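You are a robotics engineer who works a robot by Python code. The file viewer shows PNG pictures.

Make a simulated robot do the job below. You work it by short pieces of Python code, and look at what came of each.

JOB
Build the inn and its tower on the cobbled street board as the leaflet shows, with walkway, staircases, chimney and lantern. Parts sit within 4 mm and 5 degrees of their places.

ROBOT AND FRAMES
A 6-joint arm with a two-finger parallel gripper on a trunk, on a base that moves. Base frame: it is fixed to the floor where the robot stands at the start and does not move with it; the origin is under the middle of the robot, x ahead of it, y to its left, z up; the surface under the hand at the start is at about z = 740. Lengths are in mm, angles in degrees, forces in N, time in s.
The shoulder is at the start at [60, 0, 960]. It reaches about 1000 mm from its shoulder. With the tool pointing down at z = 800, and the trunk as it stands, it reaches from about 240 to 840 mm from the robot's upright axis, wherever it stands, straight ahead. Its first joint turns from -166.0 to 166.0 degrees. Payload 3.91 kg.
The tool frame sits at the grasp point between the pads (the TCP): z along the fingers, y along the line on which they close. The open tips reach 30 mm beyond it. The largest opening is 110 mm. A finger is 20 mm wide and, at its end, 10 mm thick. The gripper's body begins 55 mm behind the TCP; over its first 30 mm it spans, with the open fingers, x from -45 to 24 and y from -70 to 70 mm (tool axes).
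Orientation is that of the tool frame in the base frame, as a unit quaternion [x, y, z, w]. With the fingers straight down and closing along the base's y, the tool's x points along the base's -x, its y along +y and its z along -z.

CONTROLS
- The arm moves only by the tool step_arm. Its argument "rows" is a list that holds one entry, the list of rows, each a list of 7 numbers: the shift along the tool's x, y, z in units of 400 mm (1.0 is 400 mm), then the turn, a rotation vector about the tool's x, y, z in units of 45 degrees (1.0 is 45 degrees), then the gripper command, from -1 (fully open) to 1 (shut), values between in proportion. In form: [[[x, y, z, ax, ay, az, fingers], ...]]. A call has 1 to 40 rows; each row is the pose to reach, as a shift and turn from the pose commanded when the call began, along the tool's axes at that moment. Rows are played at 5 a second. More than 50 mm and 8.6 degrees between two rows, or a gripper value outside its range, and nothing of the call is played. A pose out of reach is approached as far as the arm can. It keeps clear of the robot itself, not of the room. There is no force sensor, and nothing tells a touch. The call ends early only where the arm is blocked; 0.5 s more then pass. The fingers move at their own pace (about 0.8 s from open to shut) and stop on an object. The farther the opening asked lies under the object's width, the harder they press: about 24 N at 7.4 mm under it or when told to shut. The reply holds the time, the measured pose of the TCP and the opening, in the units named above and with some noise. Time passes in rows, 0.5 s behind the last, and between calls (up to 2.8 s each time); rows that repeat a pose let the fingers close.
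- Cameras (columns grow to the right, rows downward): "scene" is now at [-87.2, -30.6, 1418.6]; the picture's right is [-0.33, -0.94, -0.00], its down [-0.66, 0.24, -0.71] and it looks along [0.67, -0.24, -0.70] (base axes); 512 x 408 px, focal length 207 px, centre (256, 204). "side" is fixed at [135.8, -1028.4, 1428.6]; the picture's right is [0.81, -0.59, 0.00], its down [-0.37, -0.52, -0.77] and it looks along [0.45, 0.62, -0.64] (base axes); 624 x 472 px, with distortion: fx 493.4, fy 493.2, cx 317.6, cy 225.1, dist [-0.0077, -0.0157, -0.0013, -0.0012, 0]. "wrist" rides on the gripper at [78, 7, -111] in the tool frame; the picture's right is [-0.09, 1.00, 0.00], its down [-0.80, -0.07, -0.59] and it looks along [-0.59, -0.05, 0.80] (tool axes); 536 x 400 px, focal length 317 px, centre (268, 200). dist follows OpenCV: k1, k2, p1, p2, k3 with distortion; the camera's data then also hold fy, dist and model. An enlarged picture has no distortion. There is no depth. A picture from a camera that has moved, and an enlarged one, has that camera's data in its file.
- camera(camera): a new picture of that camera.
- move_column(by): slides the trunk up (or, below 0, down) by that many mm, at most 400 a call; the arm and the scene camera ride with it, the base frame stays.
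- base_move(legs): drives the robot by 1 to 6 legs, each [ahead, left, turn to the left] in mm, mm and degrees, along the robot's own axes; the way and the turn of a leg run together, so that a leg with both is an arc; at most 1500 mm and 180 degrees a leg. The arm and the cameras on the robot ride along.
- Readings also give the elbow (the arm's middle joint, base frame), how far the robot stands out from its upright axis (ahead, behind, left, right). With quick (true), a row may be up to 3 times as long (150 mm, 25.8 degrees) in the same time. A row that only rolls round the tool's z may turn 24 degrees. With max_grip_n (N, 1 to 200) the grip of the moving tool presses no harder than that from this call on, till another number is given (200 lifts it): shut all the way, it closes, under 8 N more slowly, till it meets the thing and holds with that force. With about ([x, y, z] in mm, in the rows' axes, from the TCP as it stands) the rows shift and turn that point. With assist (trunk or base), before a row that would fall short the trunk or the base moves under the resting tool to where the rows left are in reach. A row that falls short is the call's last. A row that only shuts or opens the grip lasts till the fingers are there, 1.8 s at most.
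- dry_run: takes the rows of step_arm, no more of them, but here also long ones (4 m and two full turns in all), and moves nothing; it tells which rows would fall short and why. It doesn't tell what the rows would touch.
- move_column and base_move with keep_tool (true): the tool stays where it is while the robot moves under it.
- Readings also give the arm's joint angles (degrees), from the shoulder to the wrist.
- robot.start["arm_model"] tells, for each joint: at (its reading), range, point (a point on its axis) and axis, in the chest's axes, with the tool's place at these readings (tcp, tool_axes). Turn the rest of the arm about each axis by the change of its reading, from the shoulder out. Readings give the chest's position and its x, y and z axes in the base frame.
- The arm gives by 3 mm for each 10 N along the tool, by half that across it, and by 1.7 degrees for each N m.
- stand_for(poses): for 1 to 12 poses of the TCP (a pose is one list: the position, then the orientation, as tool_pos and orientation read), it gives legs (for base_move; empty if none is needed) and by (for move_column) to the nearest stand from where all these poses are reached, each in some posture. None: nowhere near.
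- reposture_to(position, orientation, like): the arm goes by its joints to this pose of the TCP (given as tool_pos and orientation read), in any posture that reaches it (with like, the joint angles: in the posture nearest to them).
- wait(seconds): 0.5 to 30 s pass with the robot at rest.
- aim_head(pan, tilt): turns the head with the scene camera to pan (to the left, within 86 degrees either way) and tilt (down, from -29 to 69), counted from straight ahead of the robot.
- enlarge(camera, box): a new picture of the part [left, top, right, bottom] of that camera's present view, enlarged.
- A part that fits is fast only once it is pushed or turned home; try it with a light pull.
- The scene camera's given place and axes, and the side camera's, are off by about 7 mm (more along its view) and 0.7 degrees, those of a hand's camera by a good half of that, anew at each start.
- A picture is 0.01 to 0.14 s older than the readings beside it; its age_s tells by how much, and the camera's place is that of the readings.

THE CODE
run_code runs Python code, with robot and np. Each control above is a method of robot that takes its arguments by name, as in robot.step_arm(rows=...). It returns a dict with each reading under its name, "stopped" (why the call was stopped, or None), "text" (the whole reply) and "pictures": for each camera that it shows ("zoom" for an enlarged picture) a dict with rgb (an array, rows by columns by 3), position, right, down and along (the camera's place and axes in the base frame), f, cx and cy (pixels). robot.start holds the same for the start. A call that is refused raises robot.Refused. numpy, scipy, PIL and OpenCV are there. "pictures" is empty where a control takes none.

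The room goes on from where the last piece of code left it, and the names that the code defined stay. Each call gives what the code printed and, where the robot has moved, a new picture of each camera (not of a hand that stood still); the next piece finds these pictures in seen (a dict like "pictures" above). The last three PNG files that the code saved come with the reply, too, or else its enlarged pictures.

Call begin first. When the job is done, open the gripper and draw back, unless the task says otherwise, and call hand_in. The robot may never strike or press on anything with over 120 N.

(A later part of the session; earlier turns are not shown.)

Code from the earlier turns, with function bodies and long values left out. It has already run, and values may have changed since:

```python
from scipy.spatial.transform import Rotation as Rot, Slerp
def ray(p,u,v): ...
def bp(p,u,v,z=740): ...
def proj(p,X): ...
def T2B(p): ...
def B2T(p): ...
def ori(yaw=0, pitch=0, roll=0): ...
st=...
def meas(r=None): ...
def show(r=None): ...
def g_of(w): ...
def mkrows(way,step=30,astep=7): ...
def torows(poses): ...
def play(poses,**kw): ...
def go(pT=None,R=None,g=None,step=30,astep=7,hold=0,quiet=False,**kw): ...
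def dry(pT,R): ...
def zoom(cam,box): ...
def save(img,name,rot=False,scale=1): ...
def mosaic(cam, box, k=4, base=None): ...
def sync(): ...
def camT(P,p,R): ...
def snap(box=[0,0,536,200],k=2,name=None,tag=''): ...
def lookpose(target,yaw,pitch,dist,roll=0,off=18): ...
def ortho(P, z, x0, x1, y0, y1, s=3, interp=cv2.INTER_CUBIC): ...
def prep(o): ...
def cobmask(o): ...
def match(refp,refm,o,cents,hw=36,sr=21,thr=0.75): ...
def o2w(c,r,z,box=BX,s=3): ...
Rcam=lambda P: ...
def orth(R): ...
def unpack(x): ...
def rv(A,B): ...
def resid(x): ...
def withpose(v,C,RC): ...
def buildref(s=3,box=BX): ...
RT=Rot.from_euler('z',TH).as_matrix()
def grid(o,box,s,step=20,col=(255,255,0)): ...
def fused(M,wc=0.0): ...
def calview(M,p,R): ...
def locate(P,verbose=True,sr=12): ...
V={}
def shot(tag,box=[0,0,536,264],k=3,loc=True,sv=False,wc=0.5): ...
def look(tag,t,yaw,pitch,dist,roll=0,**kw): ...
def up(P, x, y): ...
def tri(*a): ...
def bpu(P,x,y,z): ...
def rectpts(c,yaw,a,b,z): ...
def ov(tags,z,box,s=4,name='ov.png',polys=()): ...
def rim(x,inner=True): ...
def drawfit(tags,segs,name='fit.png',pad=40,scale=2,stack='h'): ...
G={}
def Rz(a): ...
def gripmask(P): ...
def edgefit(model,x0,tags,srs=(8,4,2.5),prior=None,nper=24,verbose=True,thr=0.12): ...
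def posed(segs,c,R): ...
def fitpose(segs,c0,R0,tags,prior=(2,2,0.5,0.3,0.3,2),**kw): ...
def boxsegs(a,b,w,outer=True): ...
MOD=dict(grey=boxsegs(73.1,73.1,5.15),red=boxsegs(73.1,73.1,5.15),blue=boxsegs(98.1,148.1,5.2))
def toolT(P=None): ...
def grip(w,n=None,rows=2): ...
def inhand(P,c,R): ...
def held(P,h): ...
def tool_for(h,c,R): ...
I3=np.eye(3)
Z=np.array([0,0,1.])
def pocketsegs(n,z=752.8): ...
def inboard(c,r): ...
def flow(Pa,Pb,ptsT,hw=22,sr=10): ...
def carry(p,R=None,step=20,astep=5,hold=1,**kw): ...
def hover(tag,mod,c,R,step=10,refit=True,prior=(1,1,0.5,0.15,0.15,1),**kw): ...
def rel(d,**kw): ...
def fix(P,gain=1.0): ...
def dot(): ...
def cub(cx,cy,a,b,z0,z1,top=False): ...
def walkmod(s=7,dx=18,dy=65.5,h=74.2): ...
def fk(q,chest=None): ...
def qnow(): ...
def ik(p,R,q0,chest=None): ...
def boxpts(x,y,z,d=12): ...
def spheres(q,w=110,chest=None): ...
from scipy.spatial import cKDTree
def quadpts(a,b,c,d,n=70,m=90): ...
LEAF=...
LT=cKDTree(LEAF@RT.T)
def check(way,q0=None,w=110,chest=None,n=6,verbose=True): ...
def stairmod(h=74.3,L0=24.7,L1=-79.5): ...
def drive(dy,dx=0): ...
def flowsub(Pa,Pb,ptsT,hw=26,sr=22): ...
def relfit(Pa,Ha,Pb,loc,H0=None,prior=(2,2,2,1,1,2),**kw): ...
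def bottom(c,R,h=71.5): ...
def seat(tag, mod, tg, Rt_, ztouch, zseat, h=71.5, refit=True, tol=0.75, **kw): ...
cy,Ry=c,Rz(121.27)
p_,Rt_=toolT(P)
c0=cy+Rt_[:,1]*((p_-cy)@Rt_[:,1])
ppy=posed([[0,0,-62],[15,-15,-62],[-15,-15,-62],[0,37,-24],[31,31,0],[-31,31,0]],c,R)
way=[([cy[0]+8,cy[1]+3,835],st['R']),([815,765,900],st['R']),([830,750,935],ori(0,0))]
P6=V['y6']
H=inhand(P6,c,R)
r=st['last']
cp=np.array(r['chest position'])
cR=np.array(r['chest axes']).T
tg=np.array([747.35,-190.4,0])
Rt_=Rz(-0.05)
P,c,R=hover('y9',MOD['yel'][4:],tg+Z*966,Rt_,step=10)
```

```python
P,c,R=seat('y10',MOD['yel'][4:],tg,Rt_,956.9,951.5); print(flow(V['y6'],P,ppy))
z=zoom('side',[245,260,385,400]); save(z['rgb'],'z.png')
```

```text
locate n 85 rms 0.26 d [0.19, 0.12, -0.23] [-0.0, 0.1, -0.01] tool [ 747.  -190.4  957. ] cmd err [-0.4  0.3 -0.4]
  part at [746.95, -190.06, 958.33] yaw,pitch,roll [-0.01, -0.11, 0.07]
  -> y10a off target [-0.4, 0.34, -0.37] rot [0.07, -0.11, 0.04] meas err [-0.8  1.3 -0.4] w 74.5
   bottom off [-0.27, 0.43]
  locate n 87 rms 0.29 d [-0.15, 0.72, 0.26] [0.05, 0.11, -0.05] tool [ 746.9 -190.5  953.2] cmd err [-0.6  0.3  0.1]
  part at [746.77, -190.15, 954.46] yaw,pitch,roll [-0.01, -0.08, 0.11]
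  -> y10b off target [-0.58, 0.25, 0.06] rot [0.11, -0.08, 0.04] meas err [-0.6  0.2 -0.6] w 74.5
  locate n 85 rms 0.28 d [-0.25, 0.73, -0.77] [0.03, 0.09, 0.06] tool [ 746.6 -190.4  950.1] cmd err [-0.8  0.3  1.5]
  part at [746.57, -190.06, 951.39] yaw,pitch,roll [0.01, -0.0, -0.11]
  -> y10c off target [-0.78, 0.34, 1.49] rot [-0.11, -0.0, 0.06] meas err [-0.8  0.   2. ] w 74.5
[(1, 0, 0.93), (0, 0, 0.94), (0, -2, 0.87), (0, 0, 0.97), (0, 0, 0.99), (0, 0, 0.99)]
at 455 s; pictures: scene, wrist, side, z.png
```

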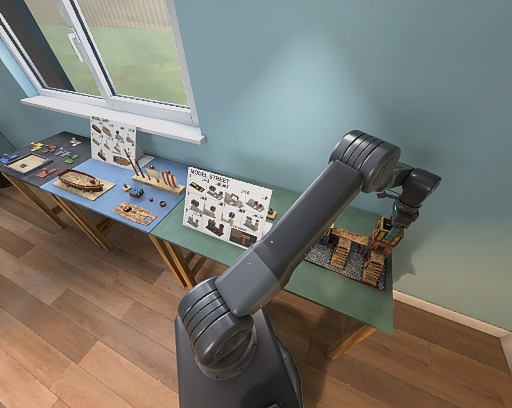

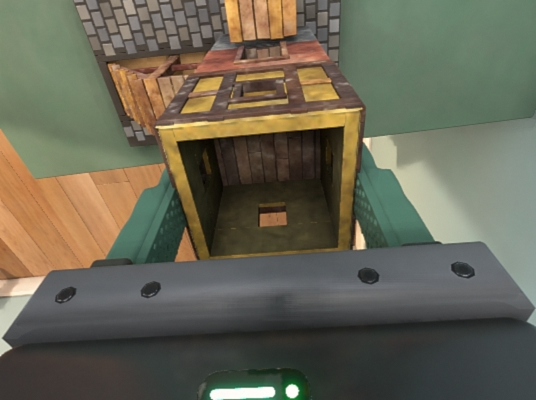

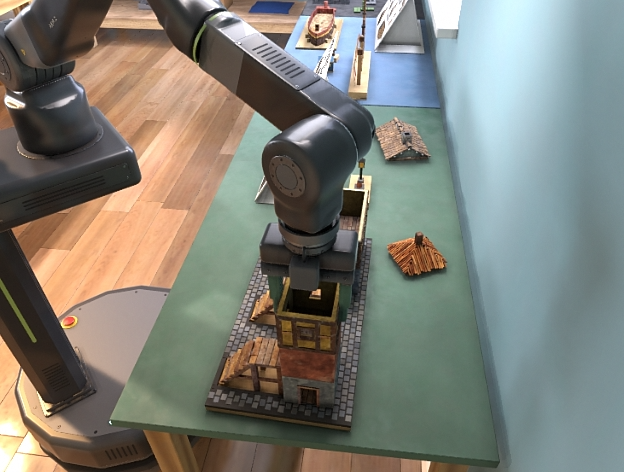

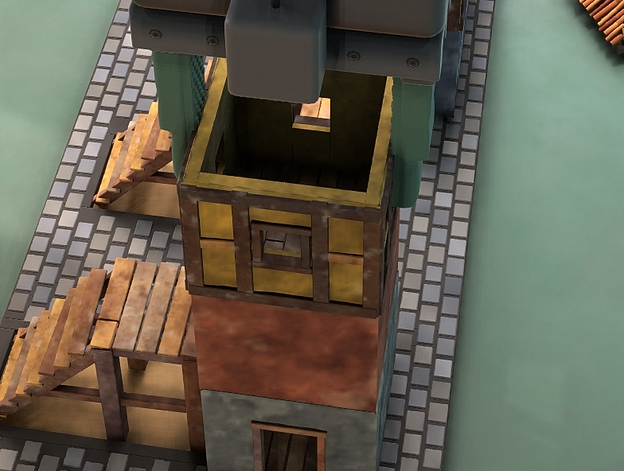

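```python
rel([0.3,0,1.2],quiet=True); grip(94,rows=5); rel([0,0,60],step=10,hold=1)
P=shot('y11'); fix(P)
go([700,-170,1040],ori(0,0),hold=1); P=shot('y12'); fix(P)
G['yelset']=fitpose(MOD['yel'][4:],tg+Z*951.5,Rt_,['y11','y12'],prior=(2,2,2,0.2,0.2,2))
go([800,60,1020],ori(0,0),quiet=True)
look('k1',[885,130,770],20,-3,300)
look('k2',[885,130,770],85,5,250,sv=True)
look('k3',[885,130,760],-85,20,230,sv=True);
```

```text
t=457 T [ 746.4 -190.7  950.1] err [-1.4  0.1  0.3] rerr [-0.09, 0.11, -0.01] w 94.0 J [72.5, 65.9, 0.0, 44.8, -0.2, 69.4, 62.9] stop None
t=459 T [ 747.1 -190.  1011.1] err [-0.6  0.8  1.3] rerr [-0.09, 0.11, -0.01] w 94.0 J [72.5, 61.9, 0.0, 42.4, -0.2, 75.7, 62.9] stop None
  locate n 67 rms 0.24 d [0.36, -0.22, 0.02] [-0.01, 0.01, -0.02] tool [ 747.7 -190.7 1010.9] cmd err [-0.1  0.   1.1]
t=462 T [ 698.3 -168.6 1039.5] err [-1.7  1.4 -0.5] rerr [0.02, 0.26, -0.0] w 94.0 J [72.8, 53.1, 0.0, 55.4, -0.1, 71.5, -27.6] stop None
  locate n 186 rms 0.26 d [-0.5, -0.04, -0.1] [-0.03, 0.0, 0.04] tool [ 698.2 -169.6 1038.8] cmd err [-1.8  0.4 -1.2]
  fit [-1.02, 0.26, -0.32, -0.03, -0.02, -0.06] n 188 med 0.24
  part at [746.33, -190.14, 951.18] yaw,pitch,roll [-0.11, -0.02, -0.03]
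t=467 T [883.5 121.6 946. ] err [1.3 0.1 1.2] rerr [0.31, -0.01, -0.27] w 94.0 J [45.0, 72.1, 0.0, 32.2, -0.9, 78.3, -19.1] stop None
  locate: too few 0
t=470 T [893.8 117.4 897.8] err [ 2.7 -1.8  1.5] rerr [-0.2, -0.13, -0.32] w 94.0 J [46.9, 75.6, 0.0, 31.7, 5.1, 72.2, -87.9] stop None
t=475 T [877.5 160.3 864.2] err [2.1 0.7 0.6] rerr [-0.18, -0.12, -0.37] w 94.0 J [36.9, 76.7, 0.0, 42.4, -22.5, 63.9, 104.4] stop None
  locate n 121 rms 0.25 d [0.44, -0.0, -0.38] [-0.09, -0.04, 0.06] tool [877.4 159.4 863.3] cmd err [ 2.  -0.2 -0.3]
at 475 s; pictures: scene, wrist, side, k2.png, k3.png
```

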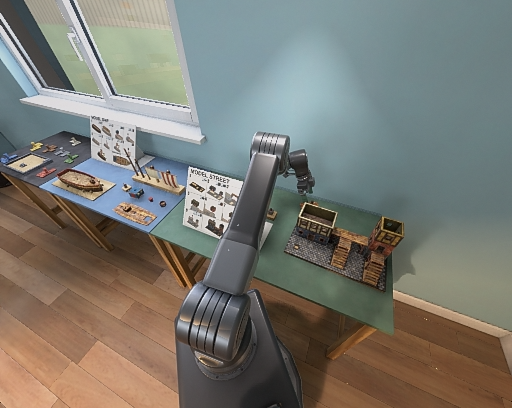

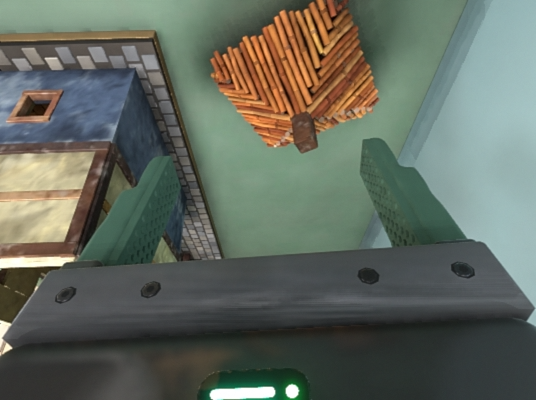

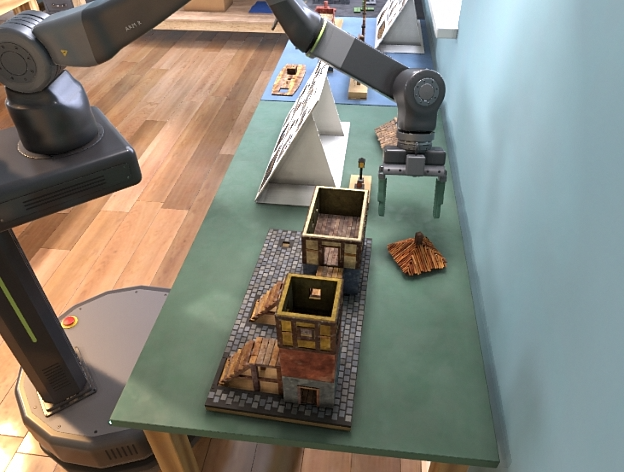

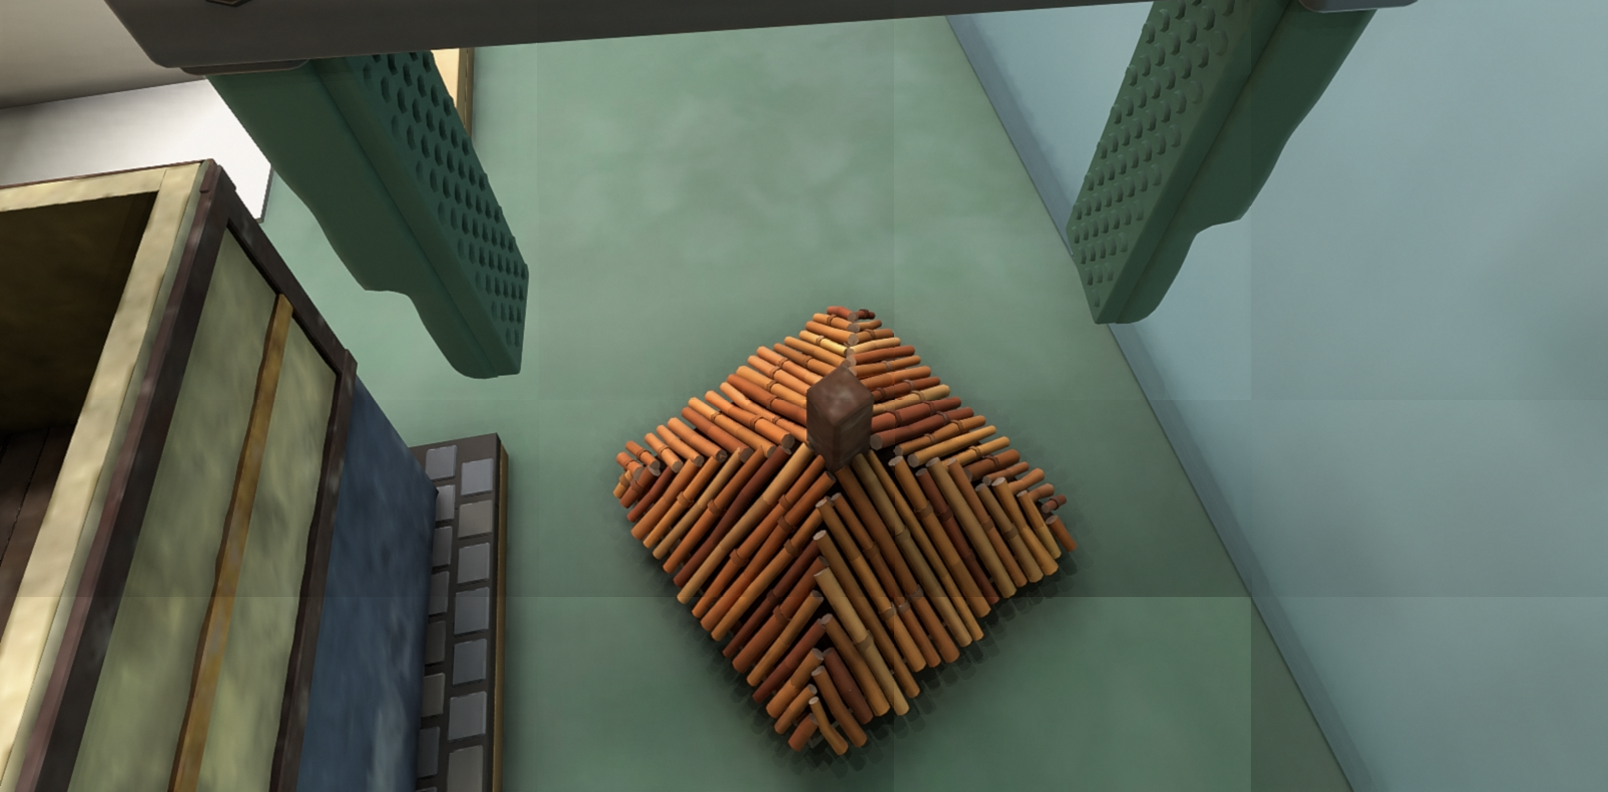

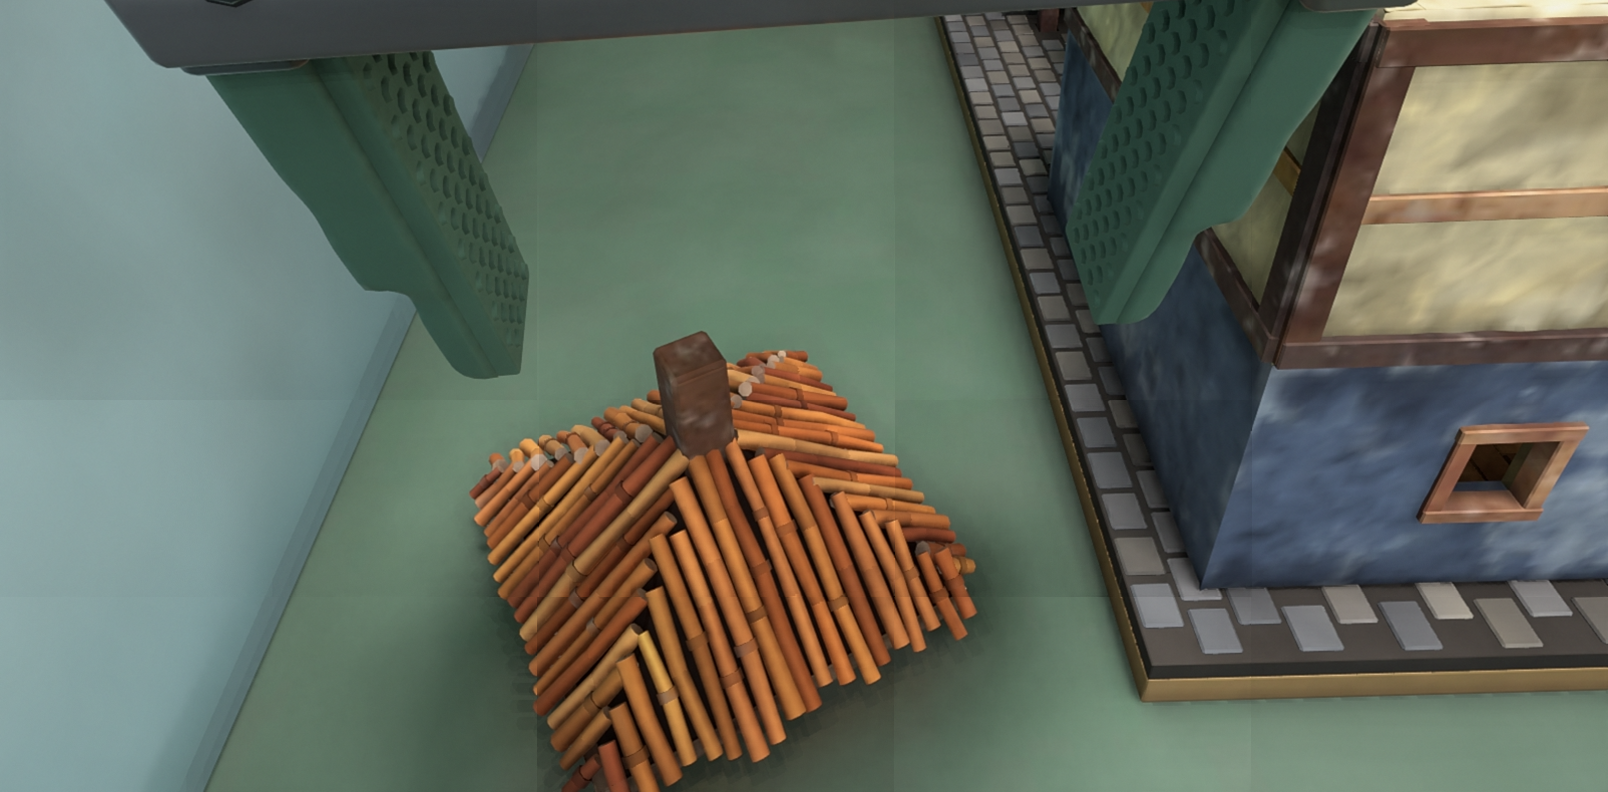

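```python
def shell(x,y,z,d=5):
    X=boxpts(x,y,z,d); lo=np.array([x[0],y[0],z[0]]); hi=np.array([x[1],y[1],z[1]])
    return X[(np.isclose(X,lo)|np.isclose(X,hi)).any(1)]
OBS=dict(leaf=LEAF,inn=shell((696,800),(2,155),(753,886)),tower=shell((708,786),(-230,-151),(753,952)),walk=shell((725,771),(-150,0),(753,822)),
         st1=shell((660,723),(-86,-37),(753,822)),st2=shell((645,707),(-216,-166),(753,822)),wall=quadpts([1030,-330,740],[1030,-330,1300],[985,800,1300],[985,800,740],60,120))
def setobs():
    global LT
    LT=cKDTree(np.vstack(list(OBS.values()))@RT.T)
setobs()
print(tri(('k2',840,388),('k3',690,354)),tri(('k2',840,388),('b4',765,342)))
def post(x,vis=None):
    cx,cy,yaw,a,z=x; q1=rectpts([cx,cy],yaw,a,a,z); q0=rectpts([cx,cy],yaw,a,a,z-15)
    return [(q1[i],q1[(i+1)%4]) for i in range(4)]+[(q0[i],q1[i]) for i in range(4)]
t0=tri(('k2',840,388),('k3',690,354))[0]
x=edgefit(post,[t0[0],t0[1],32,10,t0[2]],['k1','k2','k3','b4'],srs=(6,3,2),nper=10,thr=0.15); G['fin']=x
drawfit(['k1','k2','k3','b4'],post(x),pad=25,scale=3)
def roofm(x): return post(x)+rim([x[0],x[1],x[2],74.5,74.5,743,0],False)
drawfit(['b1','b4','bl6'],roofm(x),'fit2.png',pad=30,scale=1.3)
```

```text
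(array([902.9, 133.8, 808.7]), np.float64(0.68)) (array([902.9, 133.1, 808.1]), np.float64(1.21))
  fit [902.97, 132.95, 37.4, 11.21, 807.69] n 162 med 0.67
at 475 s; pictures: fit.png, fit2.png
```

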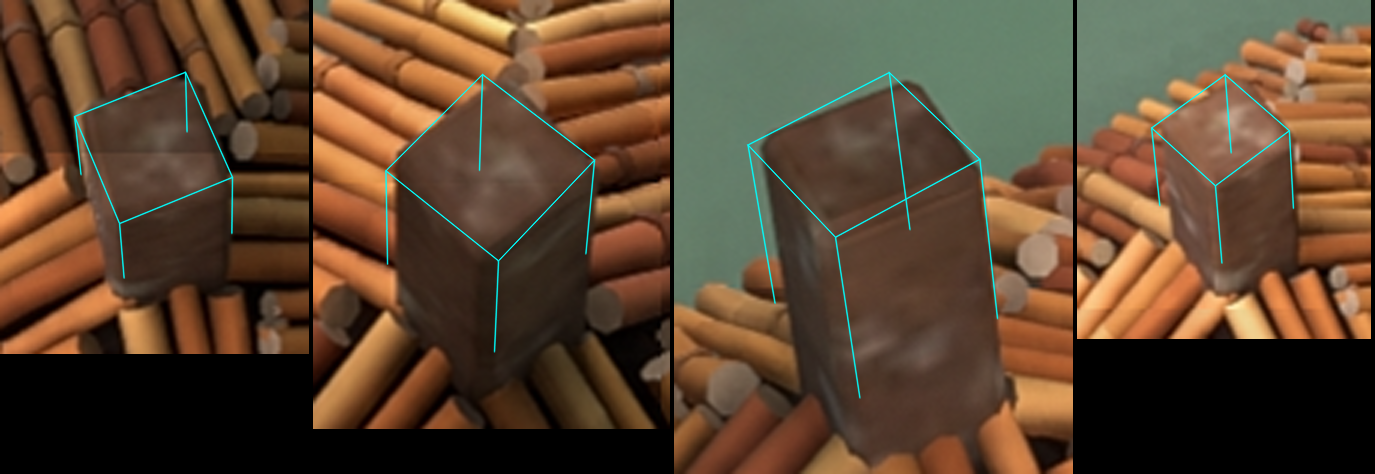

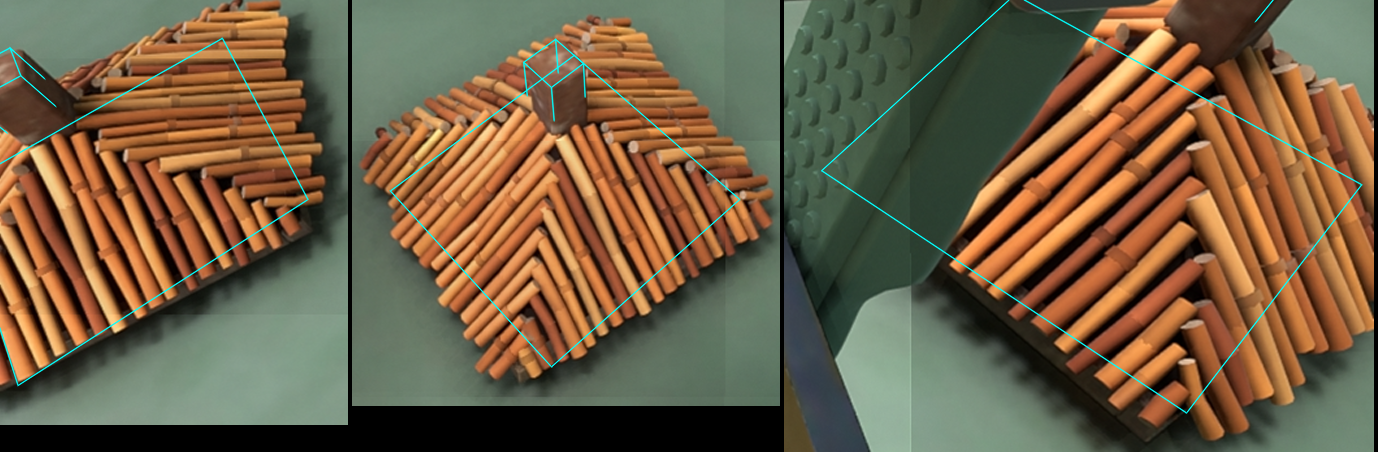

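```python
ov(['b1','bl6','b5','s1'],743,(830,980,60,200),s=3.4,polys=[rectpts([903,133.2],29,84,84,0)])
```

```text
at 475 s; pictures: ov.png
```

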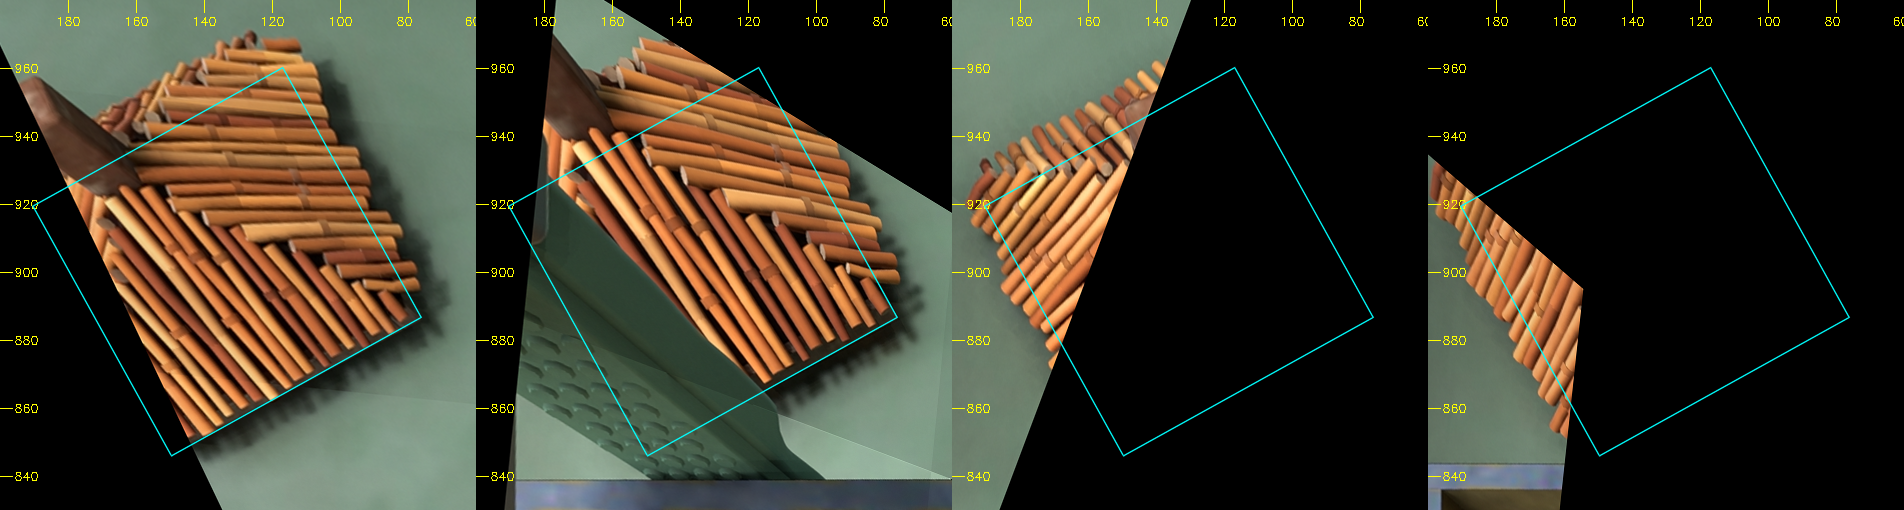

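```python
def edge1(x):
    R=Rz(x[0]); c=np.array([903,133.2,743]); return [(c+R@[-x[1],-42,0],c+R@[-x[1],38,0])]
for t in (['b1'],['bl6'],['bl8'],['b1','bl6','bl8']): e=edgefit(edge1,[29,42],t,srs=(4,2),nper=40)
yk=e[0]
def post2(x): return post([x[0],x[1],yk,x[2],x[3]])
x=edgefit(post2,[903,133.2,10,808.2],['k1','k2','k3','b4'],srs=(4,3,2),nper=10,thr=0.15); G['fin']=x
drawfit(['k1','k2','k3','b4'],post2(x),pad=25,scale=3)
```

```text
fit [28.43, 41.99] n 40 med 0.18
  fit [28.43, 41.9] n 21 med 0.01
  fit [28.41, 41.81] n 20 med 0.04
  fit [28.53, 41.92] n 81 med 0.23
  fit [903.12, 133.02, 10.46, 807.98] n 154 med 0.47
at 475 s; pictures: fit.png
```

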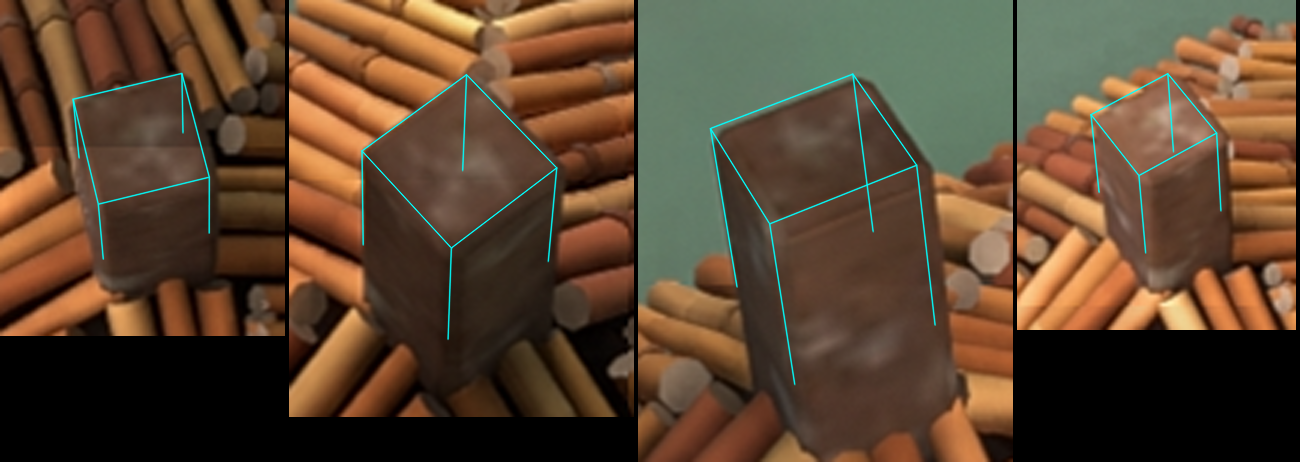

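```python
ck,Rk=np.array([903.0,133.0,808.0]),Rz(28.5)
fix(V['k3'],0.8)
way=[([895,150,900],ori(-60,5)),([903,133,910],ori(28.5,0)),([903,133,860],ori(28.5,0)),([903,133,821],ori(28.5,0))]
check(way,w=40,n=5)
go(*way[0],g=g_of(40),quiet=True); go(*way[1],quiet=True); go(*way[2],step=15,hold=2)
P=shot('k4',loc=False,k=4,box=[134,0,402,264]); fix(P,0.7)
q1=rectpts([0,0],0,10.2,10.2,0); q2=rectpts([0,0],0,11,11,-2); q0=rectpts([0,0],0,11,11,-18)
MOD['fin']=np.array([(q1[i],q1[(i+1)%4]) for i in (0,2,3)]+[(q0[i],q2[i]) for i in (1,2)])
c,R=fitpose(MOD['fin'],ck,Rk,[P],prior=(2,2,0.4,0.05,0.05,0.1),nper=14)
drawfit([P],posed(MOD['fin'],c,R),pad=60,scale=2.5)
```

```text
[895 150 900] q [41.8 74.3 36.1 -4.8 67.3 65.3] ikerr 0.0 jmargin 34 leaflet {'fore': 69, 'wrist': 72, 'body': 35, 'fing': 45}
[903 133 910] q [ 44.4  76.4  28.7   0.   74.8 -27.6] ikerr 0.0 jmargin 27 leaflet {'fore': 53, 'wrist': 57, 'body': 34, 'fing': 66}
[903 133 860] q [ 44.4  80.5  28.2   0.   71.2 -27.6] ikerr 0.0 jmargin 26 leaflet {'fore': 53, 'wrist': 57, 'body': 34, 'cam': 74, 'fing': 77}
[903 133 821] q [ 44.4  84.1  26.8   0.   69.  -27.6] ikerr 0.0 jmargin 25 leaflet {'fore': 53, 'wrist': 57, 'body': 34, 'cam': 35, 'fing': 77}
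t=481 T [904.7 132.  862.8] err [ 1.7 -1.   2.8] rerr [0.18, 0.14, -0.02] w 40.4 J [44.4, 80.6, 0.0, 27.6, 0.1, 71.8, -27.7] stop None
  fit [0.42, 0.43, 0.0, 0.0, 0.0, 0.0] n 37 med 0.28
  part at [903.42, 133.43, 808.0] yaw,pitch,roll [28.5, -0.0, 0.0]
at 481 s; pictures: scene, wrist, side, fit.png
```

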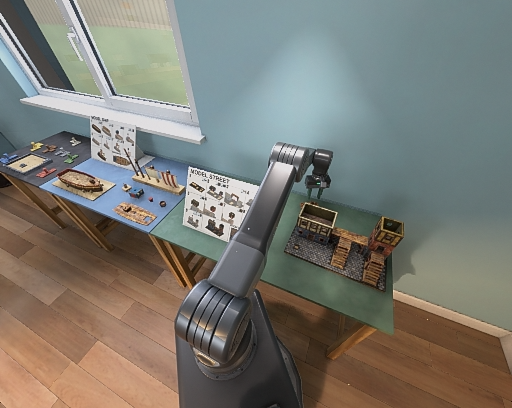

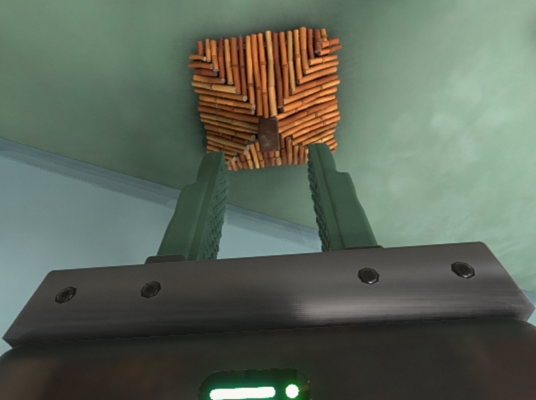

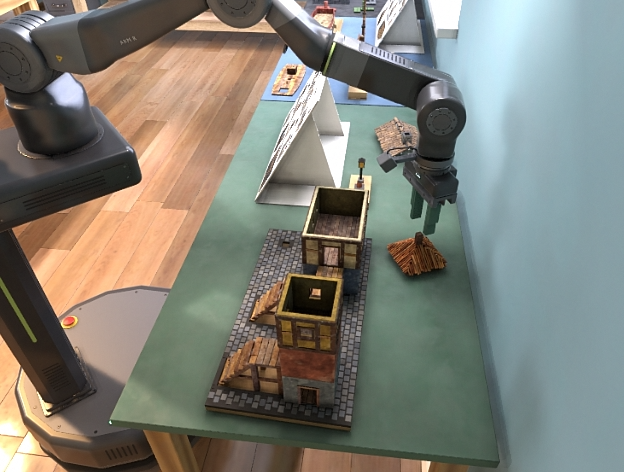

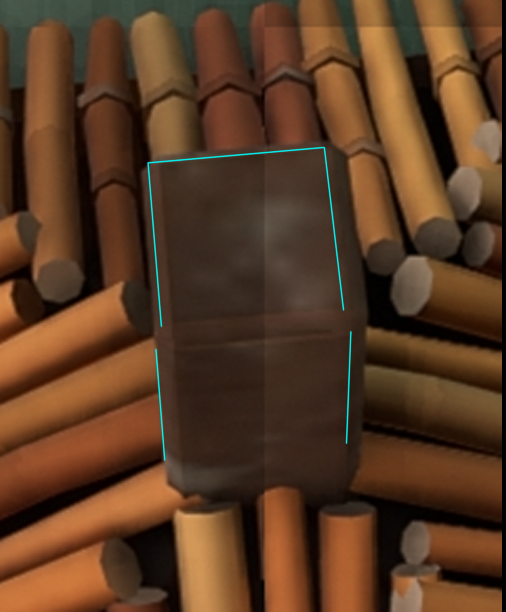

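```python
q1=rectpts([0,0],0,10,10,0); q2=rectpts([0,0],0,12,12,-1.5); q0=rectpts([0,0],0,12,12,-18)
MOD['fin']=np.array([(q1[3],q1[0]),(q2[0]+[-1,0,0.5],q2[1]+[1,0,0.5]),(q2[2]+[1,0,0.5],q2[3]+[-1,0,0.5]),(q0[1]+[1,0,0],q2[1]+[1,0,0]),(q0[2]+[1,0,0],q2[2]+[1,0,0])])
ck,_=fitpose(MOD['fin'],np.array([903.6,132.9,808]),Rk,[P],prior=(2,2,0.3,0.05,0.05,0.1),nper=14,srs=(5,3))
go([ck[0],ck[1],821],ori(28.5,0),g=g_of(30),step=8,hold=2)
P=shot('k5',loc=False,k=4,box=[134,0,402,264]); c,R=fitpose(MOD['fin'],ck,Rk,[P],prior=(2,2,0.5,0.05,0.05,0.1),nper=14,srs=(12,6,3)); H5=inhand(P,c,R)
drawfit([P],posed(MOD['fin'],c,R),pad=60,scale=2)
grip(0,rows=6)
P=shot('k6',loc=False,k=4,box=[134,0,402,264])
lock=[[x,y,-22-0.9*(max(abs(x),abs(y))-6)] for x in (-38,-30,-22,-14) for y in np.linspace(x,-x,5)*0.9]+[[-25,-35,-48],[-25,35,-48],[-10,38,-50],[-10,-38,-50],[-6,0,-2]]
H6=relfit(V['k5'],H5,P,lock,sr=30,prior=(2,2,1,1,1,3)); print(H6[0],Rot.from_matrix(H6[1]).as_euler('ZYX',degrees=True))
carry([ck[0],ck[1],845],step=5)
P=shot('k7',loc=False,k=4,box=[134,0,402,264])
H=relfit(V['k6'],H6,P,lock); print(H[0],Rot.from_matrix(H[1]).as_euler('ZYX',degrees=True))
```

```text
fit [0.43, 0.29, 0.1, -0.01, -0.0, 0.03] n 69 med 0.32
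  part at [904.03, 133.19, 808.1] yaw,pitch,roll [28.53, 0.0, -0.01]
t=482 T [904.1 133.5 822. ] err [0.1 0.3 1. ] rerr [0.11, 0.23, -0.02] w 30.5 J [44.4, 84.2, 0.0, 26.4, 0.1, 69.5, -27.6] stop None
  fit [-0.43, -0.17, 0.35, -0.0, -0.0, -0.0] n 58 med 0.27
  part at [903.6, 133.02, 808.45] yaw,pitch,roll [28.5, 0.0, -0.0]
  in hand [0.65, 0.22, 12.73] rot [179.97, 0.16, 179.78]
t=484 T [904.  133.7 822.1] err [-0.1  0.6  1.1] rerr [0.39, -0.14, 0.1] w 11.0 J [44.4, 83.9, 0.0, 27.1, 0.3, 68.7, -27.7] stop None
  relfit n 25 d [0.22, -0.14, 0.12, 0.03, 0.42, 0.01] med 0.27
[ 0.9  0.1 12.8] [180.   -0.3 179.7]
t=485 T [902.1 134.  845.8] err [-1.9  0.8  0.8] rerr [0.39, -0.14, 0.1] w 11.0 J [44.4, 81.5, 0.0, 28.2, 0.3, 70.0, -27.7] stop None
  relfit n 25 d [0.11, 0.01, -0.12, 0.01, -0.1, -0.0] med 0.09
[ 1.   0.1 12.7] [180.   -0.2 179.7]
at 485 s; pictures: scene, wrist, side, fit.png
```

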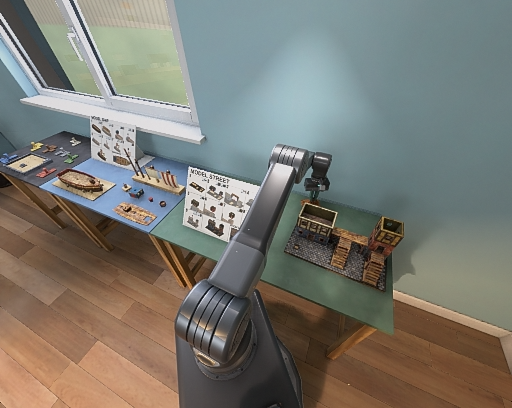

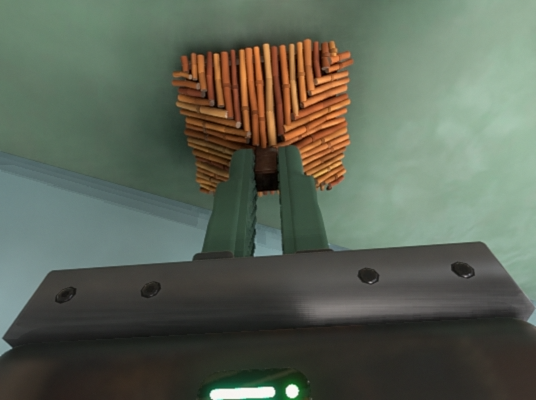

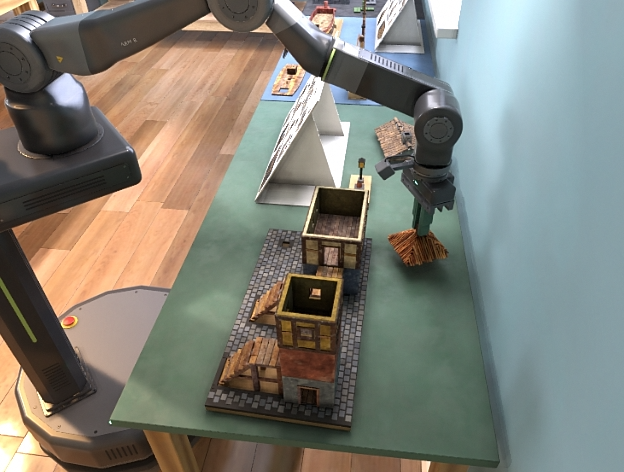

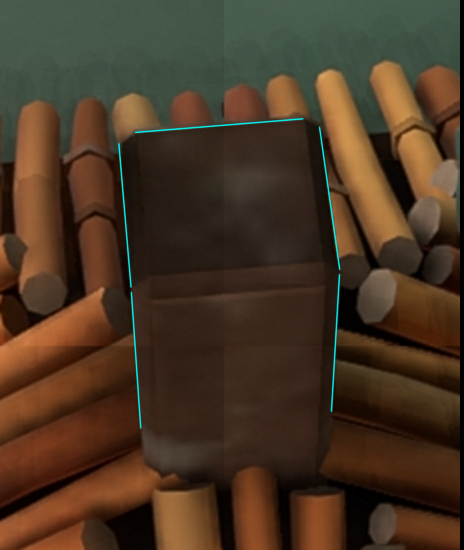

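```python
way=[([895,110,920],ori(10,0)),([875,40,1000],ori(-30,0)),([810,-80,1058],ori(-90,0))]
check(way,w=12,n=3)
for p,R in way: carry(p,R,quiet=True)
tg=np.array([746.4,-190.1,0]); Rt_=Rz(-90.1)
P,c,R=hover('k8',None,tg+[0,50,1040],Rt_,step=15,refit=False); fix(P,0.9)
fitpose(MOD['yel'][4:],tg+Z*951.2,I3,[P],prior=(1,1,0.5,0.1,0.1,1))
Pk=shot('k9',loc=False,k=4,box=[134,0,402,264]); H=relfit(V['k6'],H6,Pk,lock)
P,c,R=hover('k10',None,tg+Z*1028,Rt_,step=8,refit=False); fix(P,0.7)
drawfit([P],list(posed(rim([0,0,0,84,84,-65,0],False),c,R))+list(posed(MOD['yel'],tg+Z*951.2,I3)),pad=150,scale=0.9)
```

```text
[895 110 920] q [ 46.1  74.6  30.9   0.   74.4 -10.9] ikerr 0.0 jmargin 27 leaflet {'fore': 57, 'wrist': 60, 'body': 41, 'cam': 84, 'fing': 81}
[ 875   40 1000] q [51.7 67.8 32.   0.  80.  23.6] ikerr 0.0 jmargin 30 leaflet {'fore': 70, 'wrist': 71, 'body': 63, 'fing': 83}
[ 810  -80 1058] q [62.2 60.3 37.9  0.  81.7 73. ] ikerr 0.0 jmargin 33 leaflet {'body': 80}
  locate n 129 rms 0.21 d [0.52, 0.3, -0.59] [-0.08, 0.11, -0.02] tool [ 745.3 -140.9 1051.2] cmd err [-0.9  0.2 -1.5]
  -> k8 off target [-0.99, 0.17, -1.53] rot [-0.03, 0.31, 0.13] meas err [-2.2 -0.1 -0. ] w 11.0
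  fit [-0.82, 0.67, 0.23, -0.02, 0.01, 1.24] n 20 med 0.59
  part at [745.58, -189.43, 951.43] yaw,pitch,roll [1.24, 0.01, -0.02]
  relfit n 25 d [-0.02, -0.15, 0.18, -0.15, 0.08, -0.03] med 0.46
  locate n 58 rms 0.23 d [0.04, 0.37, -0.08] [0.0, 0.04, -0.01] tool [ 747.4 -191.3 1041.5] cmd err [ 0.9 -0.4  0.5]
  -> k10 off target [1.01, -0.43, 0.48] rot [0.06, -0.42, 0.2] meas err [ 0.4 -0.6  1.4] w 11.0
at 496 s; pictures: scene, wrist, side, fit.png
```

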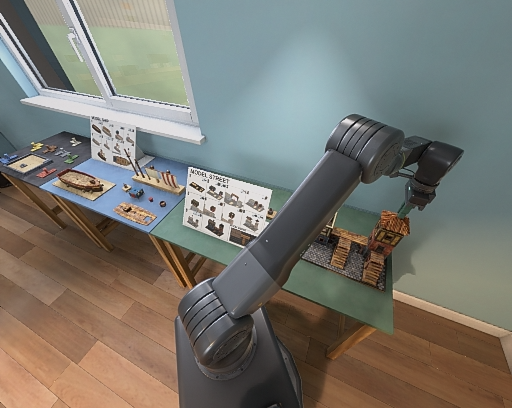

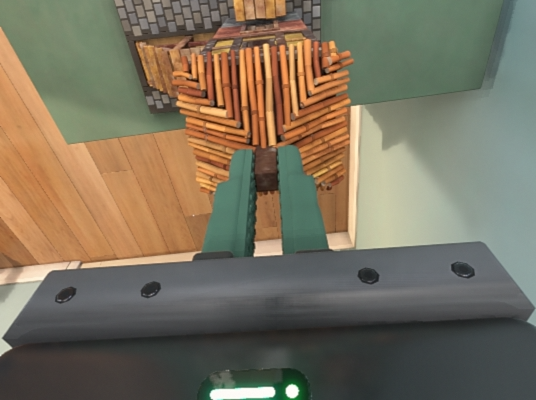

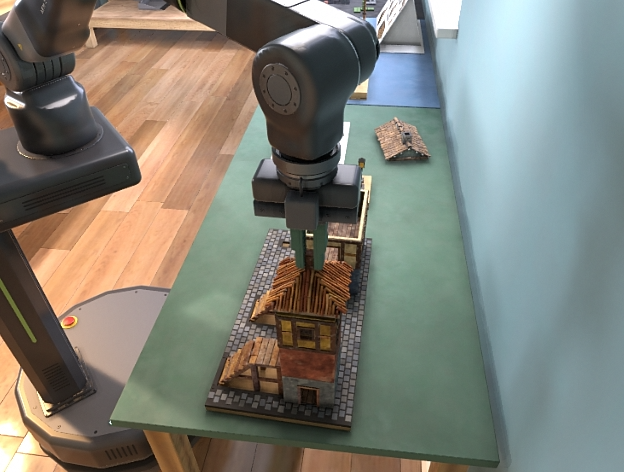

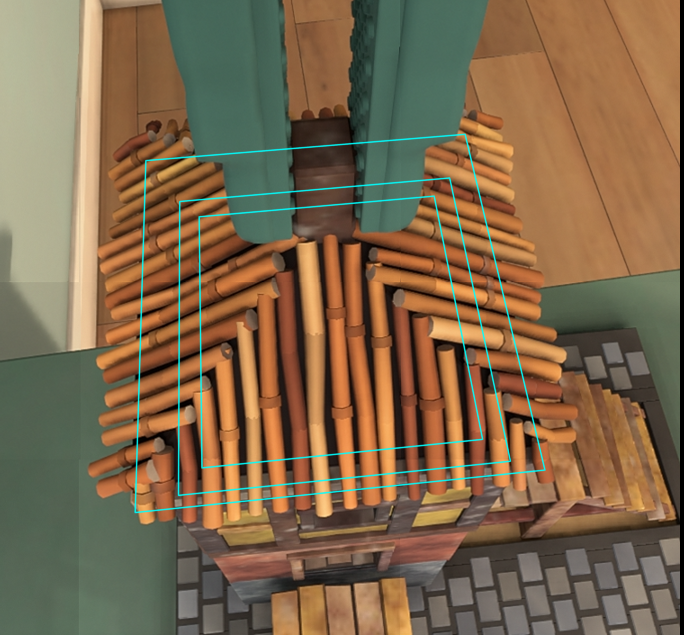

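```python
P,c,R=seat('k11',None,tg,Rt_,1021.2,1016.2,h=70,refit=False,tol=0.6)
Pk=shot('k12',loc=False,k=4,box=[134,0,402,264]); Hk=relfit(V['k6'],H6,Pk,lock)
z=zoom('side',[245,230,385,370]); save(z['rgb'],'z.png')
```

```text
locate n 58 rms 0.25 d [0.31, -0.09, -0.4] [-0.01, 0.01, -0.01] tool [ 747.1 -191.5 1035.6] cmd err [ 0.6 -0.6 -0.4]
  -> k11a off target [0.67, -0.62, -0.41] rot [0.08, -0.17, -0.16] meas err [ 0.6 -0.4  0.1] w 11.0
   bottom off [0.88, -0.53]
  locate n 58 rms 0.26 d [0.19, -0.15, -0.4] [-0.01, 0.02, -0.01] tool [ 746.9 -191.6 1035.7] cmd err [ 0.5 -0.8 -0.2]
  -> k11a off target [0.5, -0.75, -0.17] rot [0.07, -0.17, -0.16] meas err [ 0.5 -0.5  0.4] w 11.0
   bottom off [0.71, -0.66]
  locate n 62 rms 0.28 d [0.05, 0.04, -0.37] [-0.0, 0.03, 0.03] tool [ 746.  -190.8 1034.8] cmd err [-0.4  0.  -0.8]
  -> k11a off target [-0.4, 0.05, -0.8] rot [0.05, -0.19, -0.17] meas err [-0.8  0.2 -0.4] w 11.0
   bottom off [-0.17, 0.11]
  locate n 62 rms 0.26 d [-0.24, 0.33, -0.65] [0.01, 0.03, -0.04] tool [ 746.4 -191.  1032.6] cmd err [-0.1 -0.1  0.8]
  -> k11b off target [-0.03, -0.07, 0.83] rot [0.08, -0.15, -0.16] meas err [ 0.4 -0.   1.8] w 11.0
  locate n 61 rms 0.27 d [0.32, 0.05, -0.15] [0.0, 0.01, 0.02] tool [ 745.8 -191.  1028.9] cmd err [-0.6 -0.1  1.3]
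  -> k11c off target [-0.59, -0.1, 1.3] rot [0.1, -0.13, -0.17] meas err [-1.2  0.8  1.7] w 11.0
  relfit n 25 d [0.04, -0.2, 0.15, -0.24, -0.03, -0.04] med 0.44
at 501 s; pictures: scene, wrist, side, z.png
```

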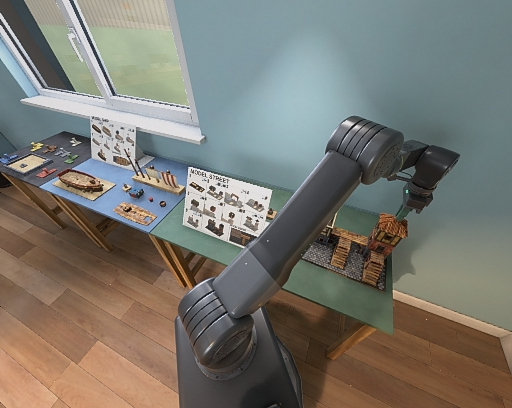

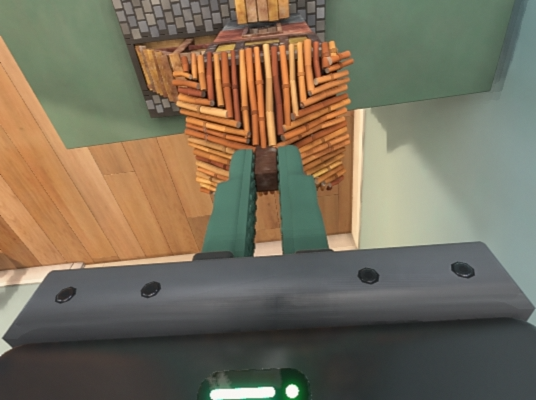

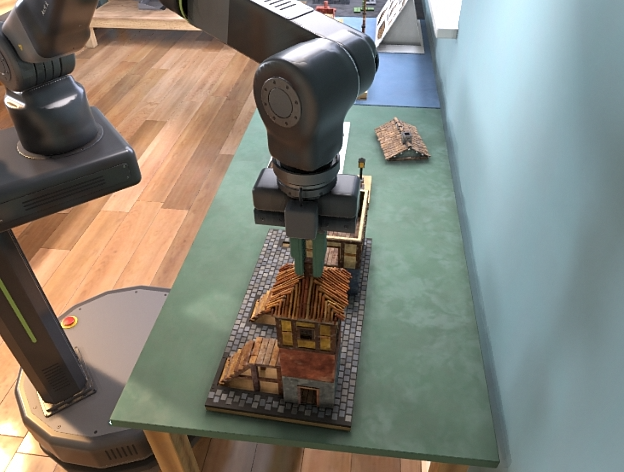

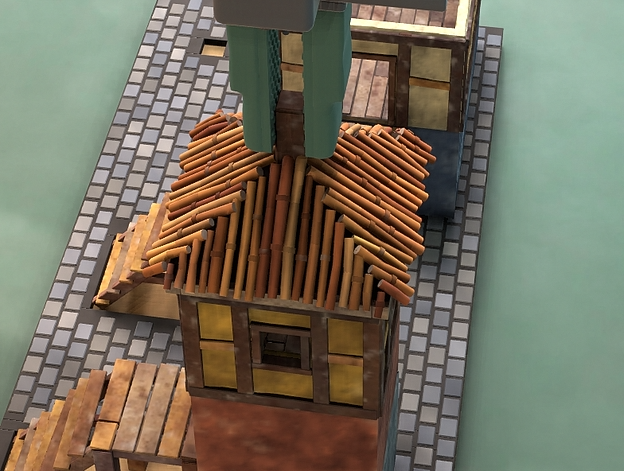

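```python
rel([0.2,0,1.0],quiet=True); grip(34,rows=5); rel([0,0,45],step=8,hold=1)
P=shot('k13'); fix(P)
OBS['troof']=np.vstack([shell((700,792),(-236,-144),(950,965)),shell((722,770),(-214,-166),(965,985)),shell((740,753),(-197,-183),(985,1016))]); setobs()
go([640,-20,1100],ori(-45,0),quiet=True); go([540,150,1110],ori(0,0),g=g_of(50))
print('stub',tri(('y4',761,330),('y0',1072,305)),tri(('y4',761,330),('s4',1088,443)),tri(('y4',761,330),('b5',794,67)))
print('ridge end',tri(('y4',748,275),('y0',1128,306)))
print('eave corners',tri(('y4',597,360),('y0',1062,274)),tri(('y4',907,308),('y0',1177,428)),tri(('y2',1010,623),('y0',819,346)))
ov(['y3','y4'],765,(760,940,450,690),s=3.6)
```

```text
t=503 T [ 746.2 -191.  1029.5] err [-0.4 -0.1  0.9] rerr [0.04, -0.02, 0.35] w 34.0 J [72.5, 60.6, 0.0, 42.1, -0.2, 77.0, 62.6] stop None
t=504 T [ 747.6 -189.5 1074.7] err [0.9 1.4 1.1] rerr [0.04, -0.02, 0.35] w 34.0 J [72.5, 58.4, 0.0, 39.1, -0.2, 82.2, 62.6] stop None
  locate n 52 rms 0.21 d [-0.3, 0.34, -0.02] [-0.01, 0.05, -0.04] tool [ 747.3 -190.2 1073.7] cmd err [0.7 0.7 0.1]
t=508 T [ 539.1  152.  1111.4] err [-0.9  2.   1.4] rerr [0.0, -0.0, 0.1] w 50.0 J [40.5, 17.7, 0.0, 101.1, -0.2, 61.2, 4.9] stop None
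stub (array([873.1, 540.9, 804.8]), np.float64(0.39)) (array([872.5, 539.4, 801.6]), np.float64(0.95)) (array([873.9, 538.3, 800.8]), np.float64(0.4))
ridge end (array([883.1, 503. , 786.2]), np.float64(1.12))
eave corners (array([940.9, 517.6, 749.4]), np.float64(1.45)) (array([824.5, 488.3, 752.7]), np.float64(0.77)) (array([896.9, 674.9, 756.2]), np.float64(0.1))
at 508 s; pictures: scene, wrist, side, ov.png
```

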